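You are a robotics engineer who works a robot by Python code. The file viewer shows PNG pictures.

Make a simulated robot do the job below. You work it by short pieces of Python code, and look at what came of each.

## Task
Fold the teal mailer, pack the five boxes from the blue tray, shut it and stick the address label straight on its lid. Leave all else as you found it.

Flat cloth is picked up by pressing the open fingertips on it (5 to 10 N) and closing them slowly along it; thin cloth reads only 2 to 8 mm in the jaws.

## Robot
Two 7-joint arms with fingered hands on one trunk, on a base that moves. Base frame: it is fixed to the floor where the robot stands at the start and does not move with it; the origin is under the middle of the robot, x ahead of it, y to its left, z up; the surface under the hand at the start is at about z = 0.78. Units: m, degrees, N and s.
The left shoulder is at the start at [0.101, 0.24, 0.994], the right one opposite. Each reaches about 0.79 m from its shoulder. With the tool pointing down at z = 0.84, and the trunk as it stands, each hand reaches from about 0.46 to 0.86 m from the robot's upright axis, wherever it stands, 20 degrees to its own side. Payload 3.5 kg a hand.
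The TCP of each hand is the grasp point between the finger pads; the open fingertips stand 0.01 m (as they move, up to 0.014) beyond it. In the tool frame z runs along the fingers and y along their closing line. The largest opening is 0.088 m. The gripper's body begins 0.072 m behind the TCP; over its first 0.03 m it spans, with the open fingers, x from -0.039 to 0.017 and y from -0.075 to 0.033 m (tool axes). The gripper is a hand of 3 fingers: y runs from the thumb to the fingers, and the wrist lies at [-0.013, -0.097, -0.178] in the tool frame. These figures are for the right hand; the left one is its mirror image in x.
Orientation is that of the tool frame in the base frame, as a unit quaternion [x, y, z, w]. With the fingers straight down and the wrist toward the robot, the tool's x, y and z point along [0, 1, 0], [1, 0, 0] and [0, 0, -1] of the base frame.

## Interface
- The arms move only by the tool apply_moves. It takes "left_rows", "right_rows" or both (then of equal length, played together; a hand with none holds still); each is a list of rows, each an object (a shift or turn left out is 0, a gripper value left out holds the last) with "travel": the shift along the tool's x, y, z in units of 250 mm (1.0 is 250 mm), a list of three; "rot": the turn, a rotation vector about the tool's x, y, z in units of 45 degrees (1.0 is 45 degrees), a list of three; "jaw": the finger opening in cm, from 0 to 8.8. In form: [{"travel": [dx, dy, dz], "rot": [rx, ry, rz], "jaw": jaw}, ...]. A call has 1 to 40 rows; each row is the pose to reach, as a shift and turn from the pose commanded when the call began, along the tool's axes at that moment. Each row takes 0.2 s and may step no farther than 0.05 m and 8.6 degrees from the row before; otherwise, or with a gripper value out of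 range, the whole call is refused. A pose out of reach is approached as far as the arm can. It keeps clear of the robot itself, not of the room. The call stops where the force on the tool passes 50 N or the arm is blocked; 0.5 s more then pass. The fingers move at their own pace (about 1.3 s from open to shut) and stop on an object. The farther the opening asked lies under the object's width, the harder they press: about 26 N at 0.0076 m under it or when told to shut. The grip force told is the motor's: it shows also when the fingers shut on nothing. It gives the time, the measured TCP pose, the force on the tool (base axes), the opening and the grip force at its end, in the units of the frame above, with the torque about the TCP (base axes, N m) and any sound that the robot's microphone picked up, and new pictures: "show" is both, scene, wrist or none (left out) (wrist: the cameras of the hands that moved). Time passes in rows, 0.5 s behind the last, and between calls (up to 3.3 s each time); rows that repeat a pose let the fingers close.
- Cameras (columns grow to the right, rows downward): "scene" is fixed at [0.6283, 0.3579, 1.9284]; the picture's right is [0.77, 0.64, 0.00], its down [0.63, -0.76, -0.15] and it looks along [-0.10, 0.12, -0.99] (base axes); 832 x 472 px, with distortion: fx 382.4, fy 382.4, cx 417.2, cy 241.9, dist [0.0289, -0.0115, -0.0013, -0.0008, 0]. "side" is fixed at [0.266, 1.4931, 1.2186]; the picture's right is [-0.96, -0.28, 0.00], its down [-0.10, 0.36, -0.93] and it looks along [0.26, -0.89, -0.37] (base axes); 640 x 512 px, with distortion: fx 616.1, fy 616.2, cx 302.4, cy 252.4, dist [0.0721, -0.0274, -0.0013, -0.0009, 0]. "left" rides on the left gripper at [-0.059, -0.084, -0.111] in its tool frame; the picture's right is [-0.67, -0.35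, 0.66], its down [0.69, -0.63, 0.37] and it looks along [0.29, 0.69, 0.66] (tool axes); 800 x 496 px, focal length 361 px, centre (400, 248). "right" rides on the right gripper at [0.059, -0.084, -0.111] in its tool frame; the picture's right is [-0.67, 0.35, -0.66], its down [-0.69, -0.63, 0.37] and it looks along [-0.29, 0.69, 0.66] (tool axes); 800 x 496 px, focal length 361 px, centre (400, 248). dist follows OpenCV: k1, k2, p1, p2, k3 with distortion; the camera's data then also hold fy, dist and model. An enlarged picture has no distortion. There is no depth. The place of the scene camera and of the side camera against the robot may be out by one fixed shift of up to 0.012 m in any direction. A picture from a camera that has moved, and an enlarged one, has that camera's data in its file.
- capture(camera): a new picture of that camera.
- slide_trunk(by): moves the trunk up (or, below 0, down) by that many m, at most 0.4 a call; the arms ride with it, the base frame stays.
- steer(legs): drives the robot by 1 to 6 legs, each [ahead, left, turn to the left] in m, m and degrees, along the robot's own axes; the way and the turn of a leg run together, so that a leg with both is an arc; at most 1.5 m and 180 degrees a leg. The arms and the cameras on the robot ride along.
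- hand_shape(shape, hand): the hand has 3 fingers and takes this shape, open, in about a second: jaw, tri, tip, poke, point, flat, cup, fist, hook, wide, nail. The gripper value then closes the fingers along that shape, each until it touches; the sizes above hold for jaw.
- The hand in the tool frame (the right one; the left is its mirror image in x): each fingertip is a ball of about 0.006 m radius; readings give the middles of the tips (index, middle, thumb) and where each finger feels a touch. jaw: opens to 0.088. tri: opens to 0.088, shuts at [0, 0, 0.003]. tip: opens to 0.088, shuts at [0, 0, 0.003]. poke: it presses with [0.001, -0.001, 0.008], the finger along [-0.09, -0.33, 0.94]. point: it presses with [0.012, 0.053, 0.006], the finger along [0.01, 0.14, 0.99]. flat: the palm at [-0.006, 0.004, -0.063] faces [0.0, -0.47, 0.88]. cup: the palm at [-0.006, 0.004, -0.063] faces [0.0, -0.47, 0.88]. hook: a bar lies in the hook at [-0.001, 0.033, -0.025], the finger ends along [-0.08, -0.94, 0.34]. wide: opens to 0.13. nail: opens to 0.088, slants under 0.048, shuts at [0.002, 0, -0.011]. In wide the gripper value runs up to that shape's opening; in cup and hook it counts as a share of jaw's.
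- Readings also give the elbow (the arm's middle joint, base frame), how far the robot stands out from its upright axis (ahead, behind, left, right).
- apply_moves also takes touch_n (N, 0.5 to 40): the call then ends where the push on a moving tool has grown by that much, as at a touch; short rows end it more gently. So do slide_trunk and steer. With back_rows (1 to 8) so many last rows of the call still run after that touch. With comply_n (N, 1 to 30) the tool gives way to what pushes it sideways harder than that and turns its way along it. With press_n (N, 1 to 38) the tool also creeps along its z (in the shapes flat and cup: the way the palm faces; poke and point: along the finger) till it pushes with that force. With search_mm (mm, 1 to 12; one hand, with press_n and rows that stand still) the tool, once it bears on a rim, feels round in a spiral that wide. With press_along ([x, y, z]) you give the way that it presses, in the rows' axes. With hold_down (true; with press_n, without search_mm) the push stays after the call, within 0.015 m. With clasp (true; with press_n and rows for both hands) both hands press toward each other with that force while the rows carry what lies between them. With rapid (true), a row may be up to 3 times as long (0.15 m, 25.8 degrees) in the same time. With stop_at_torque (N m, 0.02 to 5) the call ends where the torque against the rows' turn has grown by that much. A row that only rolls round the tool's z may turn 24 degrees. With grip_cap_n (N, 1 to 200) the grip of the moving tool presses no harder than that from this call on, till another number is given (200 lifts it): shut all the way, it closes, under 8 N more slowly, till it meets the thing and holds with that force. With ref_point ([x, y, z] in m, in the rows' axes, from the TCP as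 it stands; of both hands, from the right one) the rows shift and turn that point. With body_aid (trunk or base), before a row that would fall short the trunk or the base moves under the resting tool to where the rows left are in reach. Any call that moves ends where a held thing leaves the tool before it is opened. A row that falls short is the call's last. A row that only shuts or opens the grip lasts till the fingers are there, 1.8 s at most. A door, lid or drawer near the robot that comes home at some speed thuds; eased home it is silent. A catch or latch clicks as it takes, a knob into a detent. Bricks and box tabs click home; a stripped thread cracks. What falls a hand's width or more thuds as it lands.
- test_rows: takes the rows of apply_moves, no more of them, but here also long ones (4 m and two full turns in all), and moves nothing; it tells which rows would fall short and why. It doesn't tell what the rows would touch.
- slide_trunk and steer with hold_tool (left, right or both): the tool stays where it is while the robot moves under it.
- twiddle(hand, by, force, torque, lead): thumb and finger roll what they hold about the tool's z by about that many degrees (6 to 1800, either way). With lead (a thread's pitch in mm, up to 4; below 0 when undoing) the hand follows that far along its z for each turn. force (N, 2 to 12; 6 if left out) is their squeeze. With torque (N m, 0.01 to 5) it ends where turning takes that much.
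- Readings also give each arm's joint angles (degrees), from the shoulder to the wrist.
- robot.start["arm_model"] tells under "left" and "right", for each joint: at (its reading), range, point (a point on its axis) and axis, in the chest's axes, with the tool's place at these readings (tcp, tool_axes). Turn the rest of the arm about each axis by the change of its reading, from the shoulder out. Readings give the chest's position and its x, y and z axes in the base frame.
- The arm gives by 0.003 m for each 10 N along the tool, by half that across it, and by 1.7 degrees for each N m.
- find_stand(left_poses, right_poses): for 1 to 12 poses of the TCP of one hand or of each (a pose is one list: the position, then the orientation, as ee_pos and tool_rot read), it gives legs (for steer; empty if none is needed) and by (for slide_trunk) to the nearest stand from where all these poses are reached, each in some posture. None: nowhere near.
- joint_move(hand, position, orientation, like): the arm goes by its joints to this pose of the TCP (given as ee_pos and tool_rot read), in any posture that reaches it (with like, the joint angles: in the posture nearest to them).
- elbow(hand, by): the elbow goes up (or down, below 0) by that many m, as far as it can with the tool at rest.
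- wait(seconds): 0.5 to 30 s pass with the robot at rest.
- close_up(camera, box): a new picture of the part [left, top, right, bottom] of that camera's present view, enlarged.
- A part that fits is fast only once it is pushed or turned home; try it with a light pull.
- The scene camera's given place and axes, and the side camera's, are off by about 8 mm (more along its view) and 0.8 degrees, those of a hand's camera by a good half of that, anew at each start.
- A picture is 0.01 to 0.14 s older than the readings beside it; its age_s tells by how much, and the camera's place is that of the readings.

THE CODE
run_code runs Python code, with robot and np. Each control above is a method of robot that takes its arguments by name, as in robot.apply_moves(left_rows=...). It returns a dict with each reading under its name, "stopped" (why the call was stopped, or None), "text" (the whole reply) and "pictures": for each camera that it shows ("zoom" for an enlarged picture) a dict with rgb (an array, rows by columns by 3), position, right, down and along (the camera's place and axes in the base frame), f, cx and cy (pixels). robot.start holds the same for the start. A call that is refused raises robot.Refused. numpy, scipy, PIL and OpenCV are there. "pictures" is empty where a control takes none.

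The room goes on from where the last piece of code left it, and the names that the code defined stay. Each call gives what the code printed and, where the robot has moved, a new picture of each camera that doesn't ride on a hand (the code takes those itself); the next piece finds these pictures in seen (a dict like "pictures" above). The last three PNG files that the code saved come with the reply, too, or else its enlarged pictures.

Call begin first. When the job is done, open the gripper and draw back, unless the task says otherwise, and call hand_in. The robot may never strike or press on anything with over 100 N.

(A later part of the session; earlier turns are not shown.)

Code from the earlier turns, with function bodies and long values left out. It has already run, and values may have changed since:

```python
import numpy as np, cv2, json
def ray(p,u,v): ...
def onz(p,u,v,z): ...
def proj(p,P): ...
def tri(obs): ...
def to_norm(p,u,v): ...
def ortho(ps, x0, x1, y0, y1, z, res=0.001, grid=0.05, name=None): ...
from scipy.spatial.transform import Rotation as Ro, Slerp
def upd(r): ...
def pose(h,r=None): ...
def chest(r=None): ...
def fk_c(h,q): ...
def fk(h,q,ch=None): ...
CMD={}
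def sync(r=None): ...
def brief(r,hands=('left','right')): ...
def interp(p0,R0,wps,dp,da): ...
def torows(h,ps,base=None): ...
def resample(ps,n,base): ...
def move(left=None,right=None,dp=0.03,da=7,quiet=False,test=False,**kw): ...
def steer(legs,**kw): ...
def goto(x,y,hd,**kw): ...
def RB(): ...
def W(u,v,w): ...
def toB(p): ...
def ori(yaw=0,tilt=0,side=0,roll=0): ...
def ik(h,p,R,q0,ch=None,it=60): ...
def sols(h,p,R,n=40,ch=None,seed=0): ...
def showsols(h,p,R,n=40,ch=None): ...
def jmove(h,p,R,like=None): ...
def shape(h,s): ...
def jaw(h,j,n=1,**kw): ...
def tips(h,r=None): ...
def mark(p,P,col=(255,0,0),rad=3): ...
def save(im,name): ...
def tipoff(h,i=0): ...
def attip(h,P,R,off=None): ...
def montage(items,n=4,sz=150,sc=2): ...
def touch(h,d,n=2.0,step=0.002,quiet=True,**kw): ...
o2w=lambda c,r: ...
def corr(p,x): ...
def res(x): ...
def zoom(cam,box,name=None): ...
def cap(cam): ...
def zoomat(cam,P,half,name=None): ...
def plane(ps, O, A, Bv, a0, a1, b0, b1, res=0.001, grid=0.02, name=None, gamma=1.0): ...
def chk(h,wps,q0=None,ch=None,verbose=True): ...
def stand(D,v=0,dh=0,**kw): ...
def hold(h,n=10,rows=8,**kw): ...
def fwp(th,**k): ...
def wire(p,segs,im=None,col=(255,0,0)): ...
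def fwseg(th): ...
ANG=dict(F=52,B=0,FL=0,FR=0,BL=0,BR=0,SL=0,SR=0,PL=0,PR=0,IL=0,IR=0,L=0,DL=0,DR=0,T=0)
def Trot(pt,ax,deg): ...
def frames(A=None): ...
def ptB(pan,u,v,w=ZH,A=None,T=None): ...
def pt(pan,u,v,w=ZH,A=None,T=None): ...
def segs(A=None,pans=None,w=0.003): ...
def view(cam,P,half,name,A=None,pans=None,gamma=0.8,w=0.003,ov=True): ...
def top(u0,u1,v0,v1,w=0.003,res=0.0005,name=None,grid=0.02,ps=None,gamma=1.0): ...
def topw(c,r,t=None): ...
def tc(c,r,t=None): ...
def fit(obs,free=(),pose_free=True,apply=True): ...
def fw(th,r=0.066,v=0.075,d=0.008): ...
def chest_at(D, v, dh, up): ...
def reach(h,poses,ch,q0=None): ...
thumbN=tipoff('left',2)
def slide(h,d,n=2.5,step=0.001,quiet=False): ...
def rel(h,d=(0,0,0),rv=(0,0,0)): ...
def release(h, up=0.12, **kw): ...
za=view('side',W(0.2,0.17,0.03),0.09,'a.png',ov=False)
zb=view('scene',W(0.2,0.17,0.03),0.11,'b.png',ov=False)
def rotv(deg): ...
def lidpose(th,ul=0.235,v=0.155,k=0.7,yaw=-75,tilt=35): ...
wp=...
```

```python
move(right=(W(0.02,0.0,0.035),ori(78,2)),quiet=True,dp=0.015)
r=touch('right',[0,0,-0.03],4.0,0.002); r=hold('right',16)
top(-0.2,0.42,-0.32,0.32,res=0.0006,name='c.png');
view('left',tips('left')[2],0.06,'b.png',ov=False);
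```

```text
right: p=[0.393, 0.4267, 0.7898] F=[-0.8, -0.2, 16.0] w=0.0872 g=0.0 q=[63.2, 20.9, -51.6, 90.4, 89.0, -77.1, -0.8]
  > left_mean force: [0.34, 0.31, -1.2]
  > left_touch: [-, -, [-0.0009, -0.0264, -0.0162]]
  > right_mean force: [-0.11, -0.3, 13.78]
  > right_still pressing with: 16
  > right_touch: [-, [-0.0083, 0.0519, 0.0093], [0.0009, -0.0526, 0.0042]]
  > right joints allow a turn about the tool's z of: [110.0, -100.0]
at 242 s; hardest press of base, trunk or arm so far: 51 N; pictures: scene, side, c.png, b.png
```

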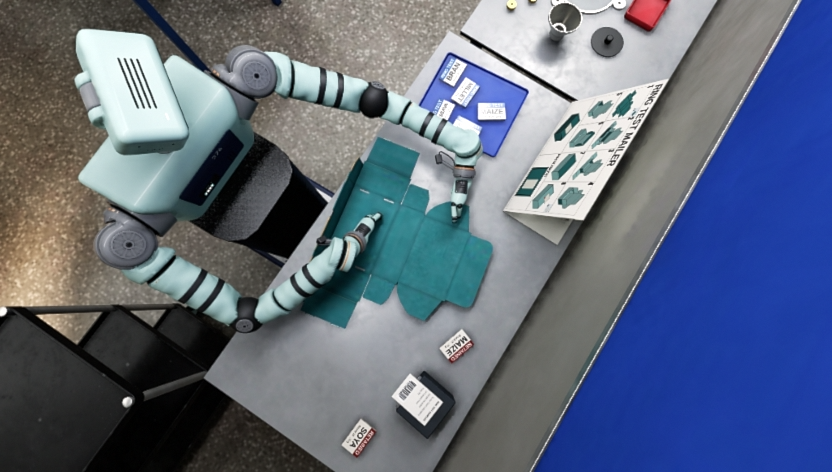

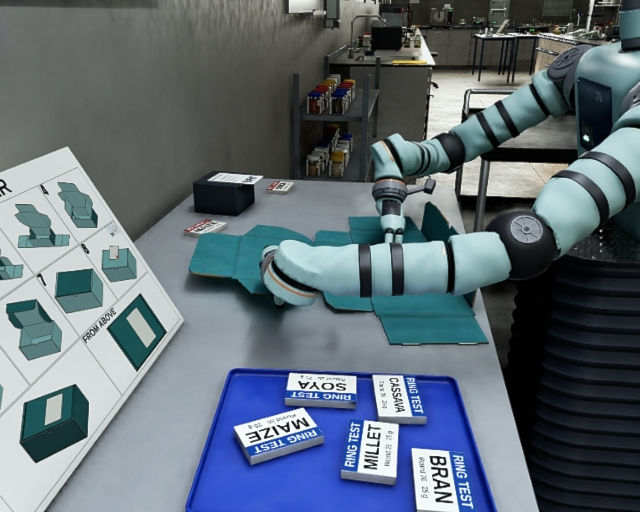

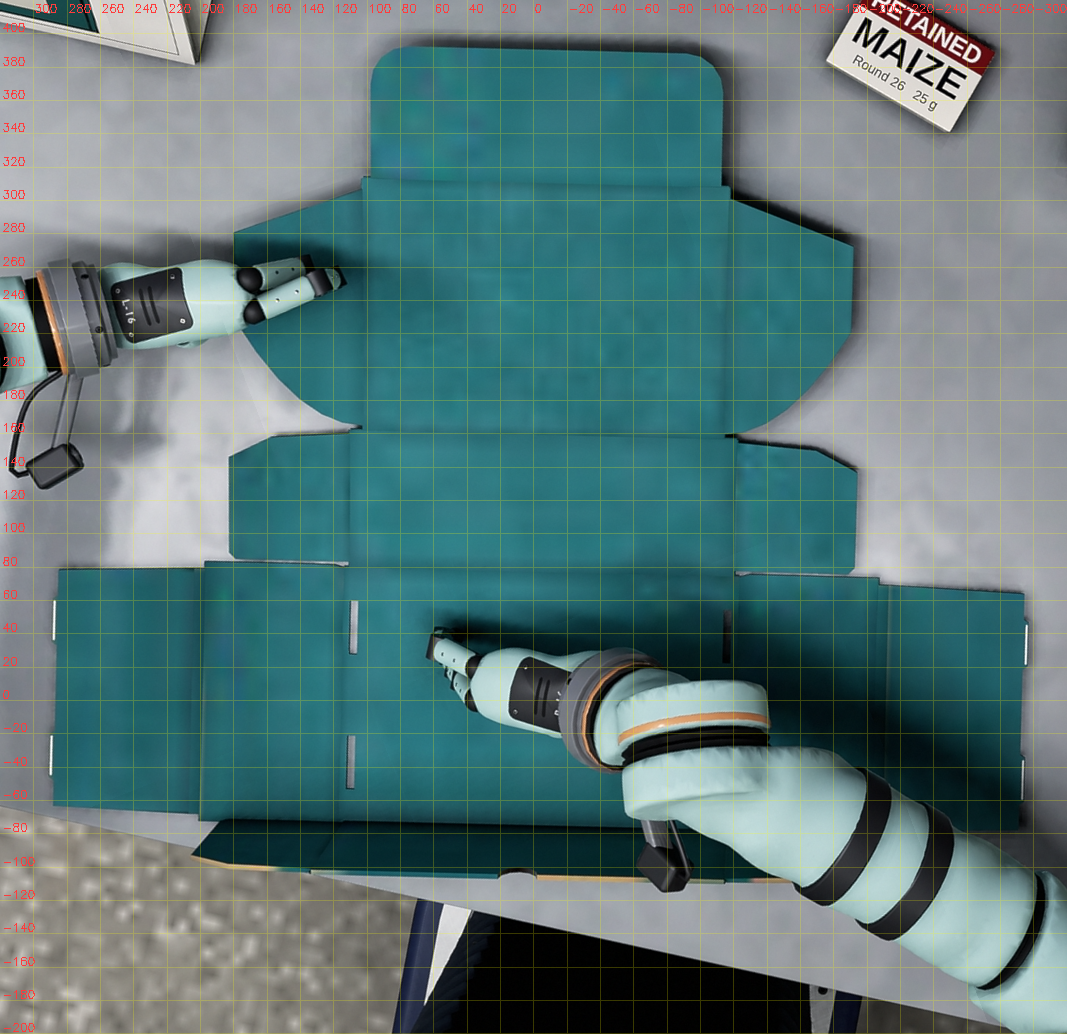

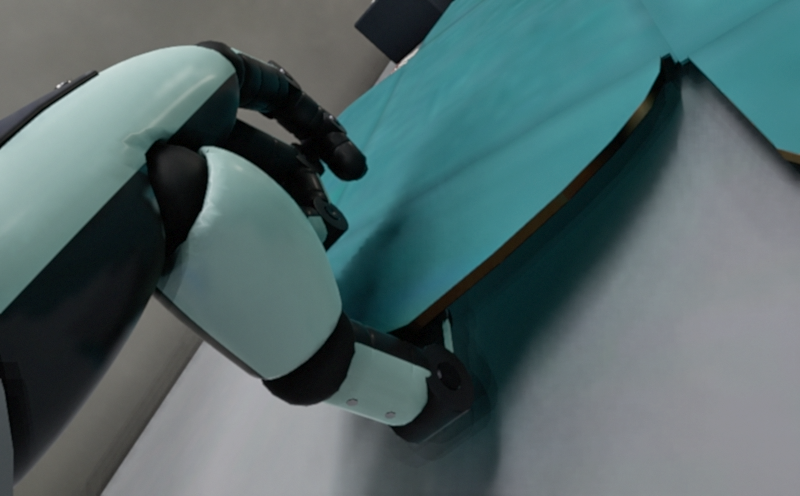

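```python
fit([(tc(59,569),'IL',(71,290)),(tc(54,805),'IL',(-71,290)),(tc(1024,593),'IR',(71,-290)),(tc(354,627),'base',(40.5,112.3)),(tc(350,762),'base',(-40.5,112.3)),(tc(311,872),'F',(-159.5,116,1.5)),(tc(724,882),'F',(-159.5,-116,1.5))],free=['F'])
print(toB(tips('left')).round(4))
def lidpose(th,ul=0.238,v=0.156,k=0.7,yaw=-74,tilt=34):
    e=min(th,10.)/10.
    P=pt('DL',ul,v,-0.006,A={'B':th,'L':5*e,'DL':5*e})
    return attip('left',P,rotv(max(th-8,0)*k)*ori(yaw,tilt),thumbN)
for a,b in ((7,26),(30,56)):
    r=move(left=[lidpose(t) for t in range(a,b,4)],dp=0.008); brief(r,('right',))
view('left',tips('left')[2],0.08,'b.png',ov=False)
view('side',W(0.15,0.05,0.12),0.2,'c.png',A={'B':54,'L':5});
```

```text
shift [ 1.6 -3.1 -1.4] hd 17.79 {'F': np.float64(85.3)} res [ 0.1 -0.1 -0.  -0.7 -0.1  0.7  0.1 -0.2 -0.   0.2  0.4 -0.7 -0.4  0.7]
[[0.246  0.1226 0.0496]
 [0.2406 0.164  0.0572]
 [0.2324 0.1685 0.0189]]
left: p=[0.5566, 0.6064, 0.8574] F=[-0.4, 0.7, -2.2] w=0.0447 g=0.0 q=[47.7, 44.0, -13.0, 64.3, 134.2, -71.2, -63.7]
  > left_touch: [-, -, [-0.0028, -0.0256, -0.0139]]
  > right_still pressing with: 16
  > right_touch: [-, [-0.0078, 0.054, 0.0087], [0.0008, -0.0533, 0.0049]]
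  > left joints allow a turn about the tool's z of: [60.0, -40.0]
right: p=[0.3935, 0.4266, 0.7898] F=[-0.1, -1.3, 15.4] w=0.0878 g=0.0 q=[63.2, 20.9, -51.6, 90.5, 88.9, -77.0, -0.5]
  > left_touch: [-, -, [-0.0028, -0.0256, -0.0139]]
  > right_still pressing with: 16
  > right_touch: [-, [-0.0078, 0.054, 0.0087], [0.0008, -0.0533, 0.0049]]
  > left joints allow a turn about the tool's z of: [60.0, -40.0]
left: p=[0.5002, 0.5898, 0.9246] F=[0.6, 0.1, -0.8] w=0.0455 g=0.1 q=[31.6, 48.1, -3.0, 95.1, 126.6, -57.7, -72.1]
  > left_touch: [-, -, [-0.0023, -0.0245, -0.0126]]
  > right_still pressing with: 16
  > right_touch: [-, [-0.0079, 0.0513, 0.0087], [0.0018, -0.0554, 0.0049]]
  > left joints allow a turn about the tool's z of: [360.0, -30.0]
right: p=[0.3927, 0.4267, 0.7902] F=[-1.9, -3.9, 15.9] w=0.0794 g=0.0 q=[63.2, 20.8, -51.6, 90.2, 89.2, -77.1, -1.0]
  > left_touch: [-, -, [-0.0023, -0.0245, -0.0126]]
  > right_still pressing with: 16
  > right_touch: [-, [-0.0079, 0.0513, 0.0087], [0.0018, -0.0554, 0.0049]]
  > left joints allow a turn about the tool's z of: [360.0, -30.0]
at 248 s; hardest press of base, trunk or arm so far: 51 N; pictures: scene, side, b.png, c.png
```

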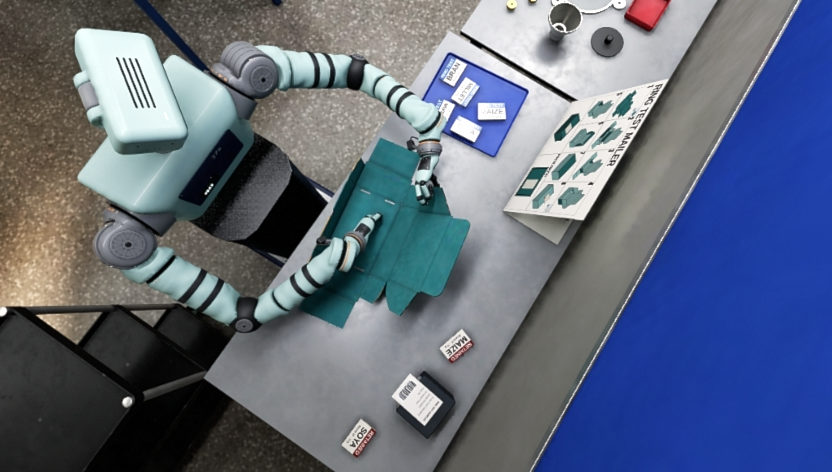

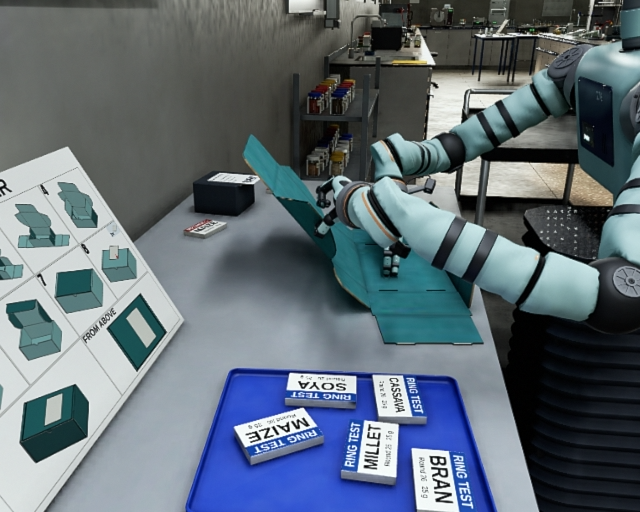

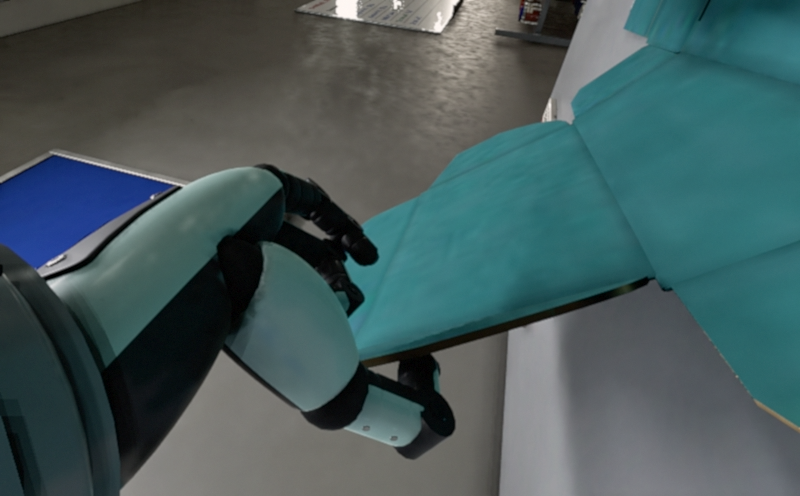

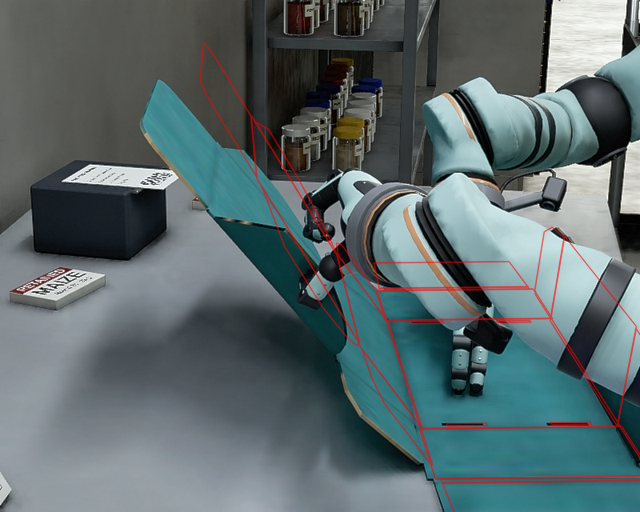

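```python
za=view('side',W(0.2,0.1,0.12),0.15,'a.png',ov=False)
zb=view('scene',W(0.2,0.0,0.12),0.17,'b.png',ov=False)
```

```text
at 251 s; hardest press of base, trunk or arm so far: 51 N; pictures: a.png, b.png
```

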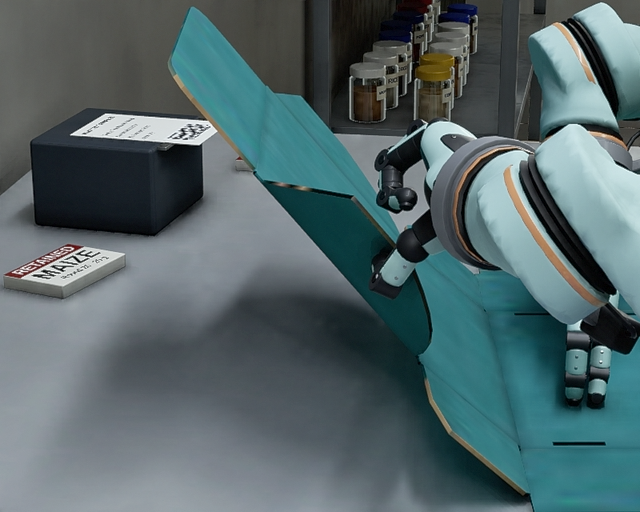

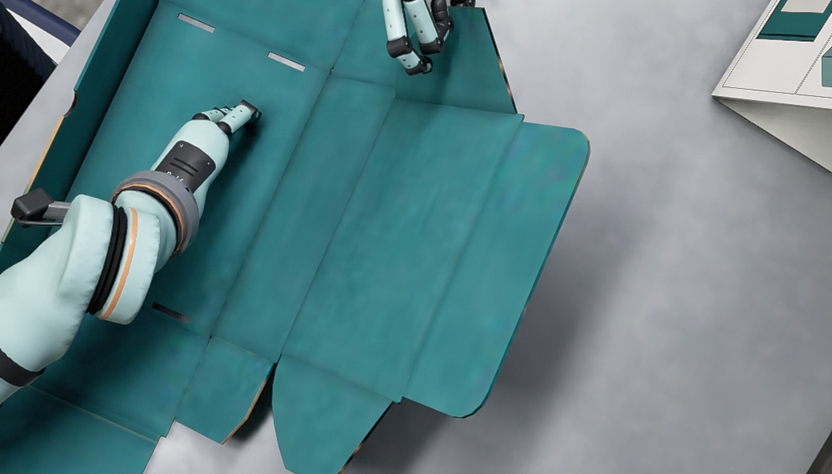

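```python
ANG.update(B=42,L=8,DL=25)
fit([((za,352,197),'DL',(277,181,1.5)),((zb,483,8),'DL',(277,181,3)),((za,254,174),'L',(310,108,1.5)),((zb,523,115),'L',(310,108,3)),((zb,401,402),'L',(310,-108,3)),((za,450,434),'BL',(142,187.5,1.5)),((zb,277,362),'B',(160.5,-116,3)),((zb,287,61),'base',(40.5,112.3)),((zb,196,22),'base',(-40.5,112.3)),((za,579,443),'base',(40.5,112.3))],free=['B','L','DL'])
T=frames(); print((np.linalg.inv(T['DL'])@np.r_[toB(tips('left')[2]),1]).round(4))
```

```text
shift [ 0.5 -0.3 -1.3] hd 16.45 {'B': np.float64(41.4), 'L': np.float64(8.7), 'DL': np.float64(37.7)} res [-0.1  0.  -0.   0.4 -0.4 -0.2  0.7 -1.1 -0.4 -0.3 -0.6 -0.9 -0.   0.7
 -0.8 -0.5 -0.2 -0.1 -0.  -0.1]
[ 0.2346  0.1686 -0.0064  1.    ]
at 251 s; hardest press of base, trunk or arm so far: 51 N; pictures: none, as the robot has not moved
```

```python
def lidpose2(th,ul,v,DL,L=9,k=0.75,yaw=-78,tilt=45):
    P=pt('DL',ul,v,-0.0064,A={'B':th,'L':L,'DL':DL})
    return attip('left',P,rotv(th*k)*ori(yaw,tilt),thumbN)
wp=[lidpose2(42,0.2346+0.014*f,0.1686-0.027*f,37.7-9*f,tilt=34+11*f) for f in np.linspace(0.2,1,5)]
q=chk('left',wp+[lidpose2(t,0.2486,0.1416,27) for t in (60,75,90)])
r=move(left=wp,dp=0.004,da=3)
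view('left',tips('left')[2],0.08,'b.png',ov=False)
r=move(left=[lidpose2(t,0.2486,0.1416,27) for t in range(46,67,4)],dp=0.008)
view('side',W(0.15,0.05,0.15),0.2,'c.png',A={'B':66,'L':9,'DL':27});
view('left',tips('left')[2],0.08,'a.png',ov=False);
```

```text
left [36, 47, -4, 88, 134, -67, -75] elbow [-0.17  0.38  0.13] err 0
   left [37, 46, -4, 85, 137, -69, -77] elbow [-0.16  0.38  0.13] err 0
   left [38, 44, -4, 83, 139, -71, -79] elbow [-0.16  0.37  0.13] err 0
   left [39, 43, -3, 80, 141, -73, -81] elbow [-0.15  0.36  0.13] err 0
   left [40, 41, -3, 77, 143, -75, -82] elbow [-0.15  0.35  0.13] err 0
   left [31, 41, 3, 94, 141, -71, -90] elbow [-0.19  0.37  0.1 ] err 0
   left [22, 38, 8, 106, 139, -70, -97] elbow [-0.23  0.37  0.08] err 0
   left [14, 33, 12, 115, 139, -72, -107] elbow [-0.27  0.36  0.06] err 0
left margin 21 err 0
left: p=[0.5205, 0.5769, 0.9267] F=[0.1, 0.7, -1.5] w=0.0446 g=0.0 q=[39.5, 41.5, -2.6, 79.4, 142.5, -74.0, -81.5]
  > left_touch: [-, -, [-0.0026, -0.0254, -0.0077]]
  > right_still pressing with: 16
  > right_touch: [-, [-0.0078, 0.0517, 0.0094], [0.0037, -0.056, 0.0057]]
  > left joints allow a turn about the tool's z of: [170.0, -110.0]
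left: p=[0.4582, 0.5606, 0.9574] F=[-0.2, 1.1, 0.3] w=0.045 g=0.0 q=[27.0, 39.0, 6.3, 100.0, 139.3, -70.9, -90.9]
  > right_still pressing with: 16
  > right_touch: [-, [-0.008, 0.0519, 0.0108], [0.0031, -0.0552, 0.0064]]
  > left joints allow a turn about the tool's z of: [330.0, -250.0]
at 260 s; hardest press of base, trunk or arm so far: 51 N; pictures: scene, side, b.png, c.png, a.png
```

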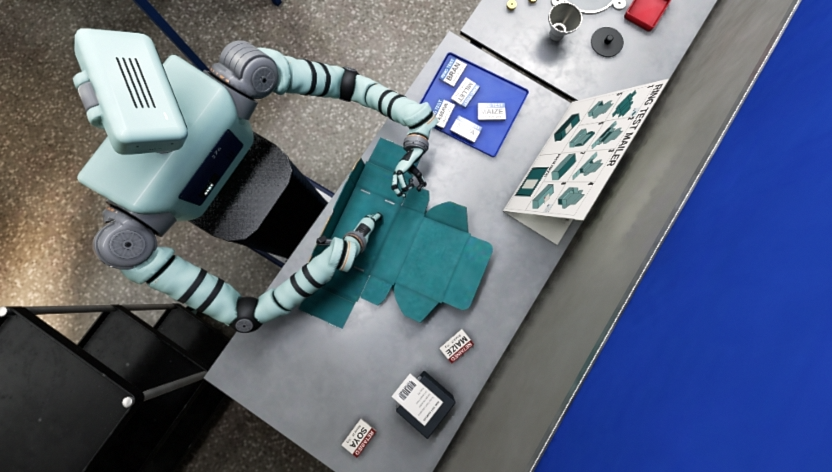

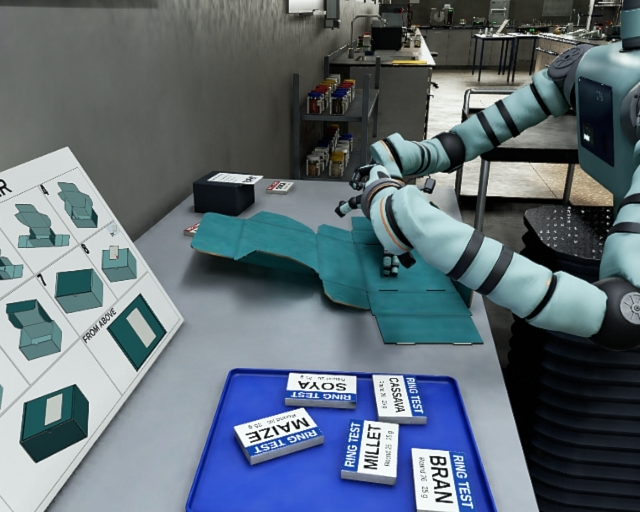

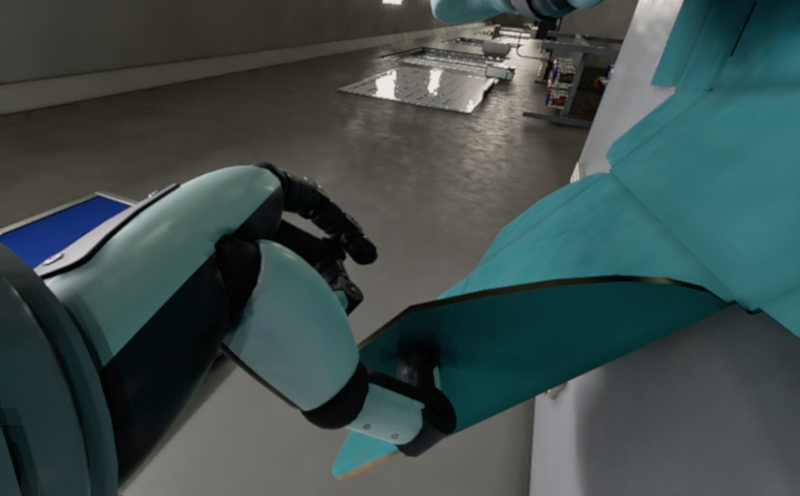

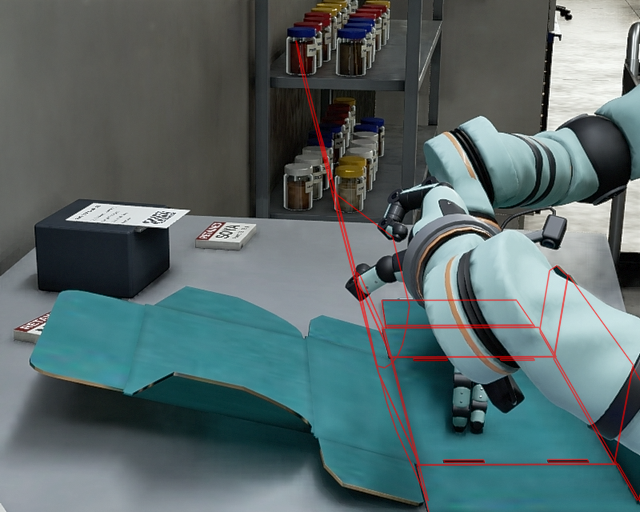

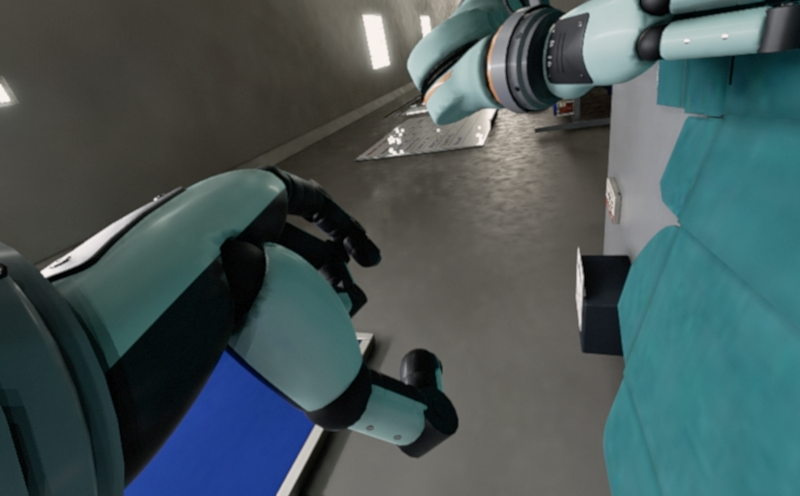

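```python
move(left=[attip('left',W(0.13,0.19,0.2),ori(-65,25),thumbN),(W(0.2,0.16,0.19),ori(-35,10))])
r=shape('left','hook'); r=upd(robot.wait(seconds=0.7)); print(r['left_fingertips'])
za=view('side',W(0.22,0.1,0.08),0.15,'a.png',ov=False)
zb=view('scene',W(0.2,0.0,0.03),0.2,'b.png',ov=False)
```

```text
left: p=[0.5224, 0.6266, 0.9685] F=[-0.5, 0.9, 0.5] w=0.045 g=0.0 q=[66.0, 73.4, -40.1, 97.4, 95.5, -63.8, 29.2]
  > right_still pressing with: 16
  > right_touch: [-, [-0.0077, 0.0536, 0.0087], [0.0029, -0.055, 0.006]]
  > left joints allow a turn about the tool's z of: [100.0, -100.0]
[[-0.007, 0.0282, -0.0138], [0.0087, 0.0318, -0.0079], [-0.0418, 0.0402, -0.0349]]
at 267 s; hardest press of base, trunk or arm so far: 51 N; pictures: scene, side, a.png, b.png
```

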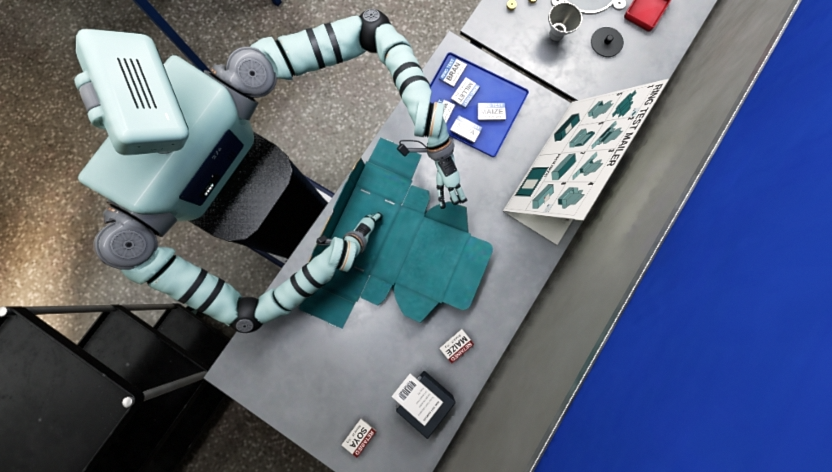

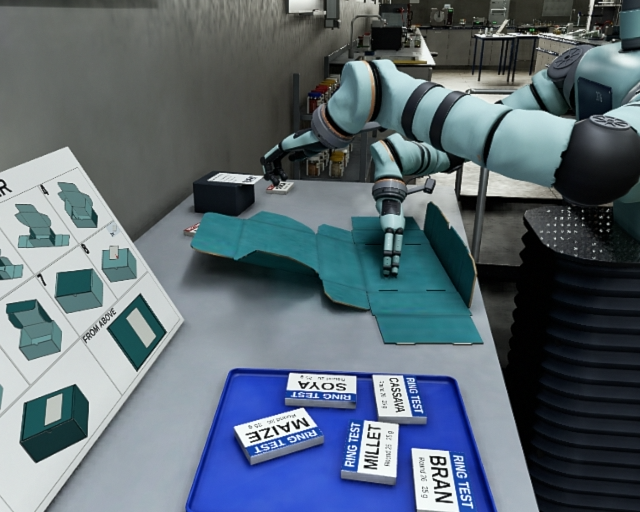

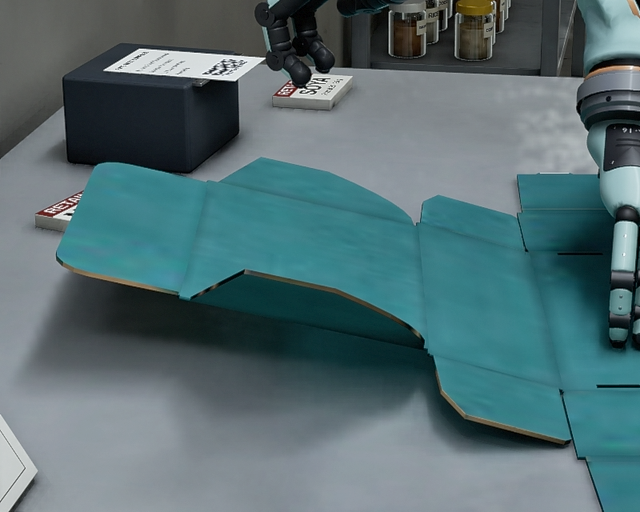

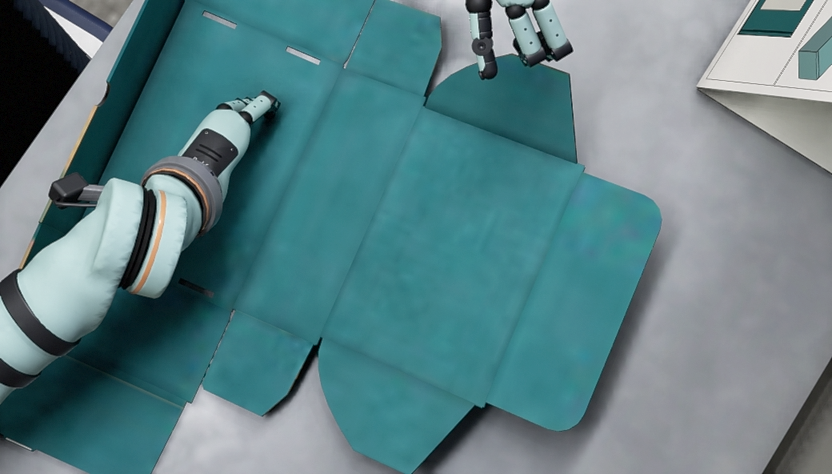

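```python
ANG.update(B=14,L=0,DL=30)
fit([((za,245,272),'DL',(277,181,1.5)),((zb,570,73),'DL',(277,181,3)),((za,180,296),'L',(310,108,1.5)),((zb,584,165),'L',(310,108,3)),((zb,485,407),'L',(310,-108,3)),((za,465,416),'BL',(142,187.5,1.5)),((za,262,158),'DR',(277,-181,3)),((zb,303,56),'base',(40.5,112.3)),((zb,220,20),'base',(-40.5,112.3))],free=['B','L','DL'])
hk=(tipoff('left',0)+tipoff('left',1))/2
def hookpose(B,L,T=2,depth=0.015,v=0.055,yaw=-8,tilt=-5,gap=0):
    return attip('left',pt('T',0.387-depth,v,-0.008-gap,A={'B':B,'L':L,'T':T}),ori(yaw,tilt),hk)
B0,L0=ANG['B'],ANG['L']
pre=[hookpose(B0,L0,0,-0.02,gap=-0.07),hookpose(B0,L0,0,-0.02,gap=0.012),hookpose(B0,L0,0,0.015,gap=0.012)]
arc=[hookpose(b,np.interp(b,[B0,40],[L0,12]),tilt=np.interp(b,[15,85],[-5,35]),yaw=np.interp(b,[15,85],[-8,-25])) for b in np.arange(B0,86,5)]
chk('left',pre+arc[::3]); t=move(left=pre+arc,test=True)
```

```text
shift [ 0.2 -0.2  0. ] hd 16.48 {'B': np.float64(16.4), 'L': np.float64(-3.1), 'DL': np.float64(38.4)} res [-0.6  0.4 -0.9  0.7 -0.9 -0.1  0.3 -0.2 -1.4 -0.3 -0.2 -0.3 -1.8 -0.9
 -0.4 -1.  -0.9 -0.7]
   left [100, 19, -56, 5, 86, -67, 25] elbow [-0.03  0.13  0.32] err 0.0232
   left [92, 17, -75, 5, 103, -56, 22] elbow [-0.04  0.13  0.27] err 0.0584
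   left [93, 17, -83, 5, 111, -57, 23] elbow [-0.04  0.13  0.27] err 0.0203
   left [94, 18, -84, 7, 111, -57, 24] elbow [-0.03  0.13  0.28] err 0.0054
   left [103, 20, -60, 5, 96, -72, 21] elbow [-0.03  0.12  0.34] err 0.0501
   left [109, 20, -6, 5, 54, -89, 20] elbow [-0.04  0.13  0.39] err 0.1113
   left [114, 22, -1, 5, 59, -101, 19] elbow [-0.04  0.14  0.42] err 0.1692
   left [116, 24, 0, 5, 72, -112, 18] elbow [-0.05  0.15  0.44] err 0.2315
left margin 3 err 0.2315
left hand would fall short: row 7, 8, 9, 10, 11, 12, 13 (row 7: the arm is stretched; short by 0.016 m and 2.0 degrees; another posture of the arm reaches the last pose; with body_aid the robot looks for a place from which the rows are in reach)
left fingertips at the last pose, as now bent (base frame): [[0.437, 0.486, 1.078], [0.445, 0.501, 1.074], [0.431, 0.451, 1.102]]
at 269 s; hardest press of base, trunk or arm so far: 51 N; pictures: scene, side
```

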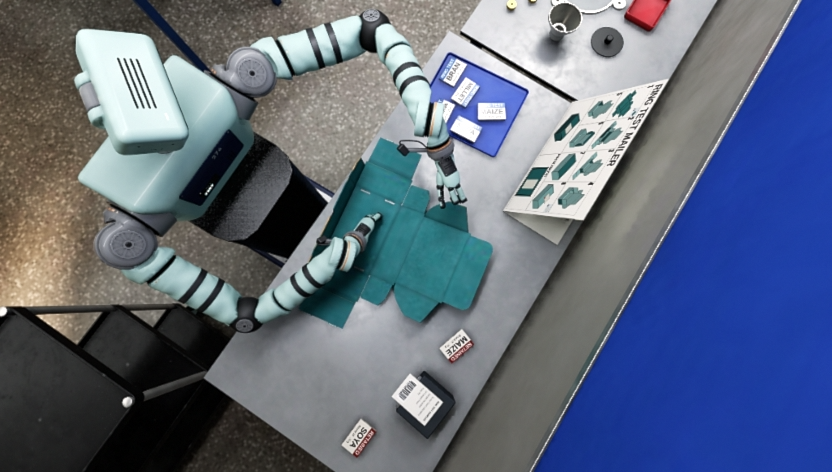

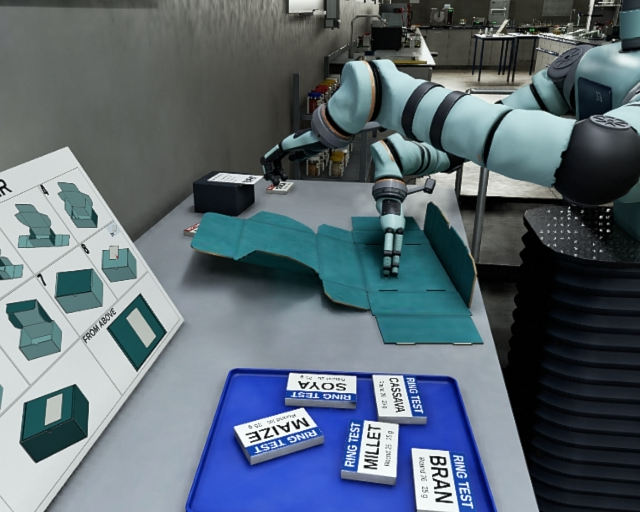

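```python
r=upd(robot.slide_trunk(by=-0.06,hold_tool='both')); CMD['left']=pose('left'); brief(r); print(r['trunk travel left (down, up)'])
def hookpose(B,L,T=2,depth=0.015,v=0.06,yaw=-8,tilt=2,gap=0):
    return attip('left',pt('T',0.387-depth,v,-0.008-gap,A={'B':B,'L':L,'T':T}),ori(yaw,tilt),hk)
pre=[hookpose(B0,L0,0,-0.018,gap=-0.05),hookpose(B0,L0,0,-0.018,gap=0.014),hookpose(B0,L0,0,0.015,gap=0.014)]
arc=[hookpose(b,np.interp(b,[B0,40],[L0,12]),tilt=np.interp(b,[15,85],[2,35]),yaw=np.interp(b,[15,85],[-8,-25])) for b in np.arange(B0,86,5)]
chk('left',pre+arc[::3]); t=move(left=pre+arc,test=True)
```

```text
left: p=[0.5204, 0.6273, 0.9702] F=[-0.5, 0.3, 0.0] w=0.0396 g=0.0 q=[76.4, 81.3, -37.1, 102.2, 104.6, -71.4, 34.2]
right: p=[0.393, 0.4264, 0.7904] F=[0.6, -1.3, 14.9] w=0.0771 g=0.1 q=[73.7, 25.6, -49.5, 101.7, 94.0, -85.0, 13.7]
  > right_still pressing with: 16
  > right_touch: [-, [-0.0063, 0.0512, 0.0091], [0.0026, -0.0544, 0.0057]]
[-0.115, 0.34]
   left [97, 39, -54, 46, 79, -76, 49] elbow [0.   0.22 0.24] err 0
   left [95, 32, -55, 34, 76, -65, 41] elbow [0.   0.2  0.22] err 0
   left [89, 41, -57, 55, 74, -71, 55] elbow [-0.    0.25  0.2 ] err 0
   left [90, 42, -56, 58, 74, -72, 57] elbow [-0.    0.25  0.21] err 0
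   left [92, 55, -53, 81, 78, -81, 67] elbow [-0.02  0.31  0.25] err 0
   left [92, 66, -49, 103, 80, -86, 76] elbow [-0.04  0.36  0.27] err 0
   left [91, 74, -45, 120, 80, -86, 84] elbow [-0.07  0.39  0.29] err 0
   left [89, 83, -40, 137, 78, -85, 93] elbow [-0.1   0.42  0.3 ] err 0
left margin 7 err 0
every row is in reach
left fingertips at the last pose, as now bent (base frame): [[0.439, 0.49, 1.077], [0.446, 0.505, 1.074], [0.432, 0.455, 1.101]]
at 273 s; hardest press of base, trunk or arm so far: 51 N; pictures: scene, side
```

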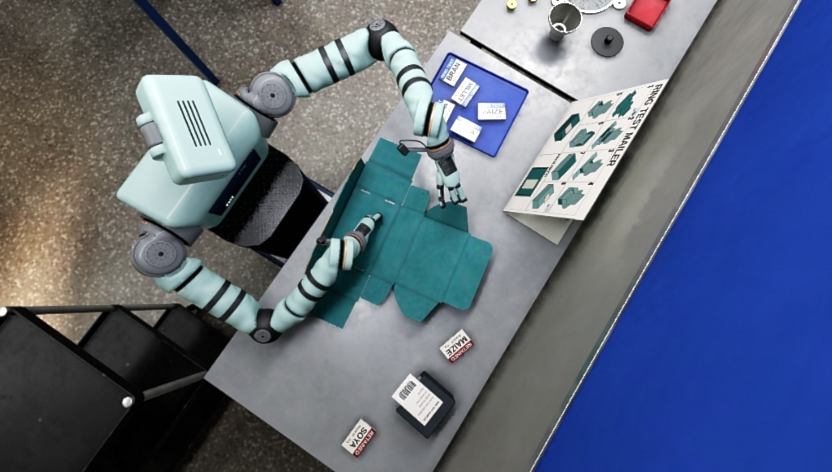

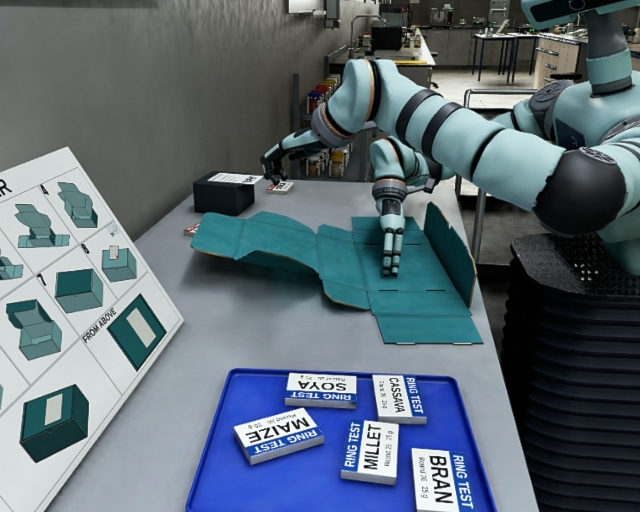

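```python
move(left=pre[0],quiet=True); r=move(left=pre[1:],dp=0.01)
view('side',W(0.35,0.06,0.09),0.08,'a.png',ov=False)
r=move(left=arc[:7],dp=0.012)
view('side',W(0.2,0.06,0.15),0.18,'b.png',A={'B':46.4,'L':12,'T':2});
```

```text
left: p=[0.6875, 0.5713, 0.8168] F=[4.2, 0.9, 0.4] w=0.0402 g=0.0 q=[88.8, 40.5, -54.7, 55.8, 72.8, -71.9, 55.5]
  > left_touch: [[-0.0098, 0.0403, -0.0264], -, [-0.0479, 0.0419, -0.0274]]
  > right_still pressing with: 16
  > right_touch: [-, [-0.0077, 0.0533, 0.0086], [0.0036, -0.054, 0.0065]]
  > left joints allow a turn about the tool's z of: [40.0, -50.0]
left: p=[0.577, 0.5426, 0.9998] F=[0.4, 0.1, -0.1] w=0.0401 g=0.2 q=[93.5, 65.9, -49.3, 103.0, 81.6, -86.9, 76.9]
  > left_touch: [[-0.0083, 0.0239, -0.0168], -, -]
  > right_still pressing with: 16
  > right_touch: [-, [-0.0082, 0.0533, 0.0102], [0.0035, -0.0538, 0.0052]]
  > left joints allow a turn about the tool's z of: [130.0, -70.0]
at 286 s; hardest press of base, trunk or arm so far: 51 N; pictures: scene, side, a.png, b.png
```

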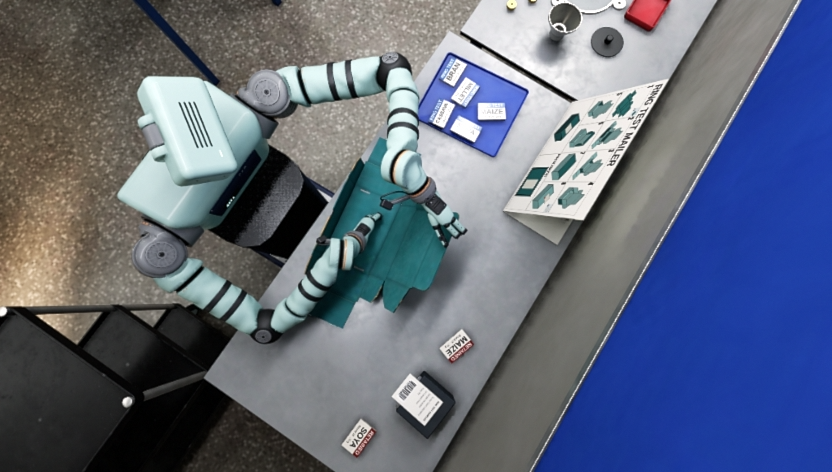

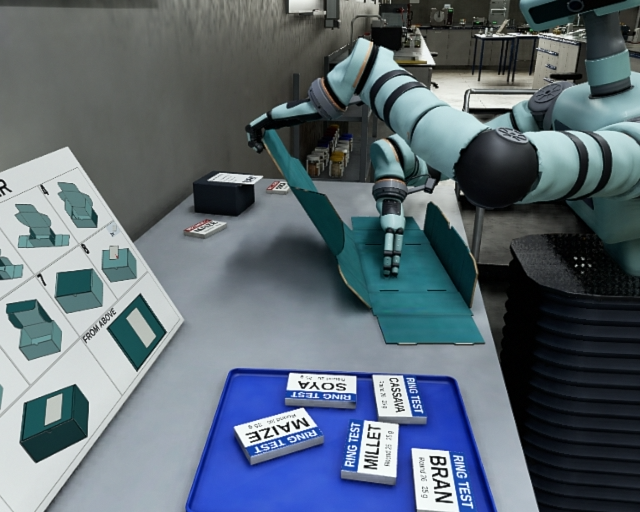

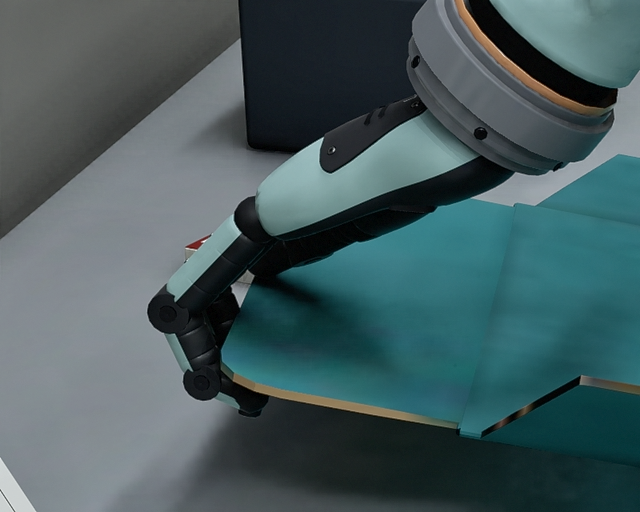

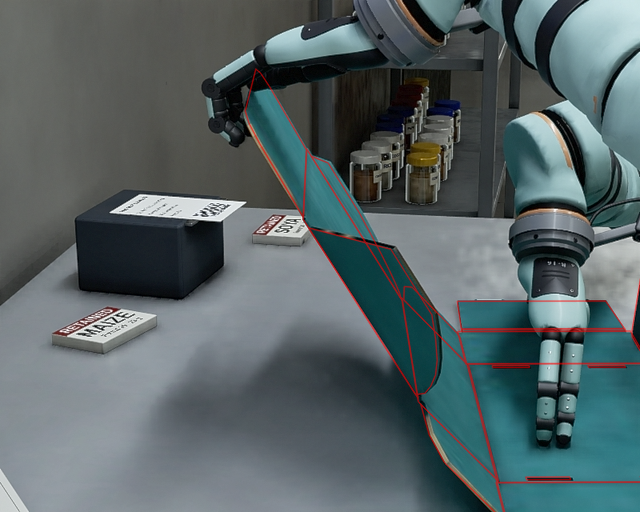

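```python
def hp(b,L=12,**k): return hookpose(b,L,tilt=np.interp(b,[15,85],[2,30]),yaw=np.interp(b,[15,85],[-8,-35]),**k)
r=move(left=[hp(b) for b in (51,56,61,66,71,76)],dp=0.012)
view('side',W(0.12,0.06,0.17),0.2,'a.png',A={'B':76,'L':12,'T':2});
r=move(left=[hp(b,L) for b,L in ((70,9),(63,6),(56,3),(50,0),(44,-2),(38,-2))],dp=0.014)
view('side',W(0.2,0.06,0.15),0.18,'b.png',A={'B':46,'L':-1,'T':0});
```

```text
left: p=[0.4474, 0.5101, 1.0529] F=[0.2, 0.8, 0.2] w=0.0401 g=0.1 q=[86.8, 86.3, -35.5, 131.9, 88.3, -74.5, 74.8]
  > left_touch: [[-0.0098, 0.024, -0.016], -, -]
  > right_still pressing with: 16
  > right_touch: [-, [-0.0081, 0.0522, 0.009], [0.0031, -0.0543, 0.0055]]
  > left joints allow a turn about the tool's z of: [110.0, -60.0]
left: p=[0.6397, 0.5634, 0.9317] F=[0.1, -0.3, 0.9] w=0.0399 g=0.0 q=[89.9, 56.6, -50.4, 83.5, 78.3, -77.3, 60.1]
  > right_still pressing with: 16
  > right_touch: [-, [-0.008, 0.0525, 0.011], [0.0036, -0.0539, 0.0063]]
  > left joints allow a turn about the tool's z of: [80.0, -100.0]
at 297 s; hardest press of base, trunk or arm so far: 51 N; pictures: scene, side, a.png, b.png
```

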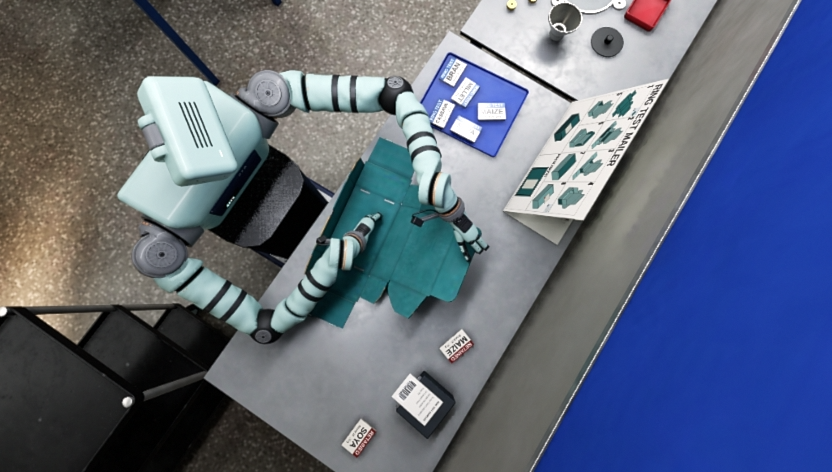

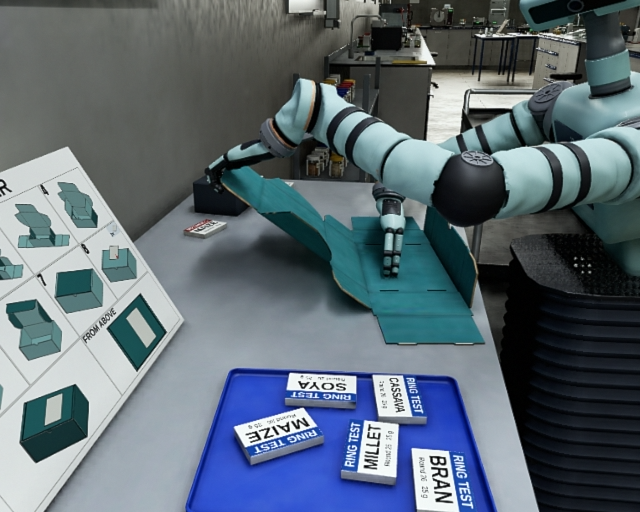

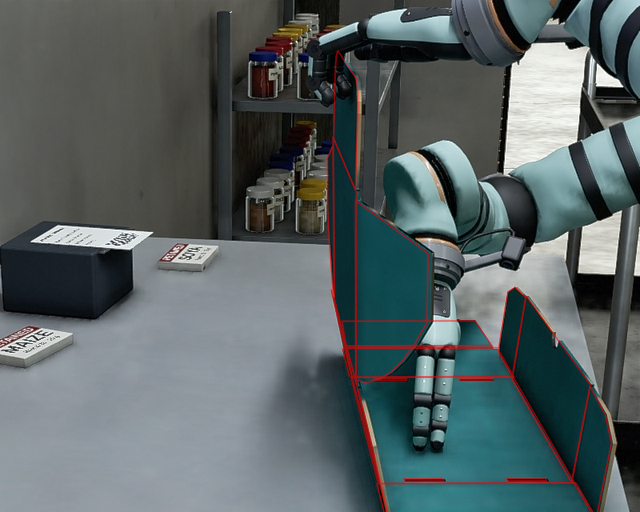

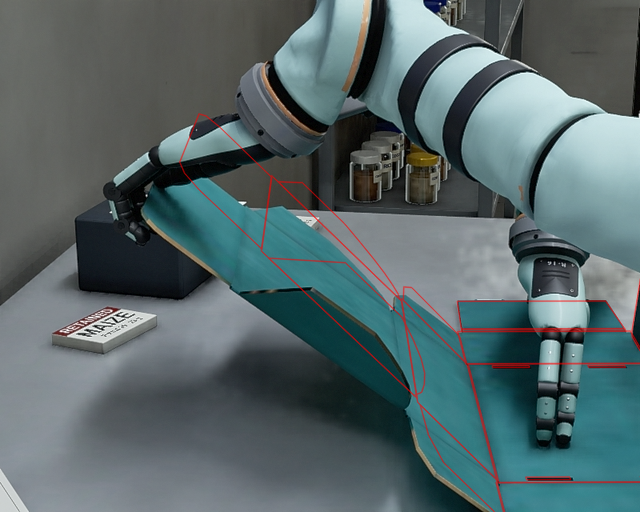

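```python
release('right',0.125)
wr=[(W(0.0,-0.13,0.135),ori(60,2)),(W(0.0,-0.245,0.12),ori(35,2)),(W(0.0,-0.248,0.025),ori(35,2))]
chk('right',wr); move(right=wr)
r=touch('right',[0,0,-0.02],3.0,0.002); r=hold('right',15); print(toB(tips('right')).round(3))
r=move(left=[hp(b,L) for b,L in ((44,0),(50,3),(56,6),(63,9),(70,11),(76,12))],dp=0.014)
view('side',W(0.12,0.06,0.17),0.2,'a.png',A={'B':76,'L':12,'T':2});
```

```text
right [79, 54, -38, 124, 109, -90, 41] elbow [-0.14 -0.47  0.19] err 0
   right [65, 75, -29, 132, 102, -85, 52] elbow [-0.23 -0.54  0.21] err 0
   right [50, 69, -31, 131, 84, -77, 46] elbow [-0.25 -0.54  0.15] err 0
right margin 12 err 0
right: p=[0.4453, 0.1791, 0.8057] F=[-0.1, 0.6, 0.7] w=0.0878 g=0.0 q=[49.5, 69.2, -30.8, 132.4, 84.0, -77.3, 46.9]
  > right joints allow a turn about the tool's z of: [70.0, -130.0]
right: p=[0.4451, 0.1804, 0.7911] F=[-0.3, -0.8, 15.3] w=0.0875 g=0.1 q=[47.6, 67.7, -31.7, 131.4, 80.6, -75.7, 45.5]
  > left_mean force: [0.12, -0.11, 0.21]
  > right_mean force: [-0.32, -0.33, 13.08]
  > right_still pressing with: 15
  > right_touch: [-, [-0.0075, 0.0513, 0.0089], [-0.0004, -0.0518, 0.0047]]
  > right joints allow a turn about the tool's z of: [70.0, -280.0]
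[[ 0.036 -0.213  0.011]
 [ 0.045 -0.223  0.009]
 [-0.043 -0.275  0.008]]
left: p=[0.4456, 0.509, 1.0478] F=[1.7, -0.1, -1.1] w=0.0399 g=0.1 q=[85.2, 86.3, -34.2, 132.8, 87.5, -74.3, 75.4]
  > left_touch: [[-0.0103, 0.0243, -0.0149], -, -]
  > right_still pressing with: 15
  > right_touch: [-, [-0.0082, 0.0528, 0.0085], [0.0029, -0.0561, 0.0059]]
  > left joints allow a turn about the tool's z of: [110.0, -60.0]
at 314 s; hardest press of base, trunk or arm so far: 51 N; pictures: scene, side, a.png
```

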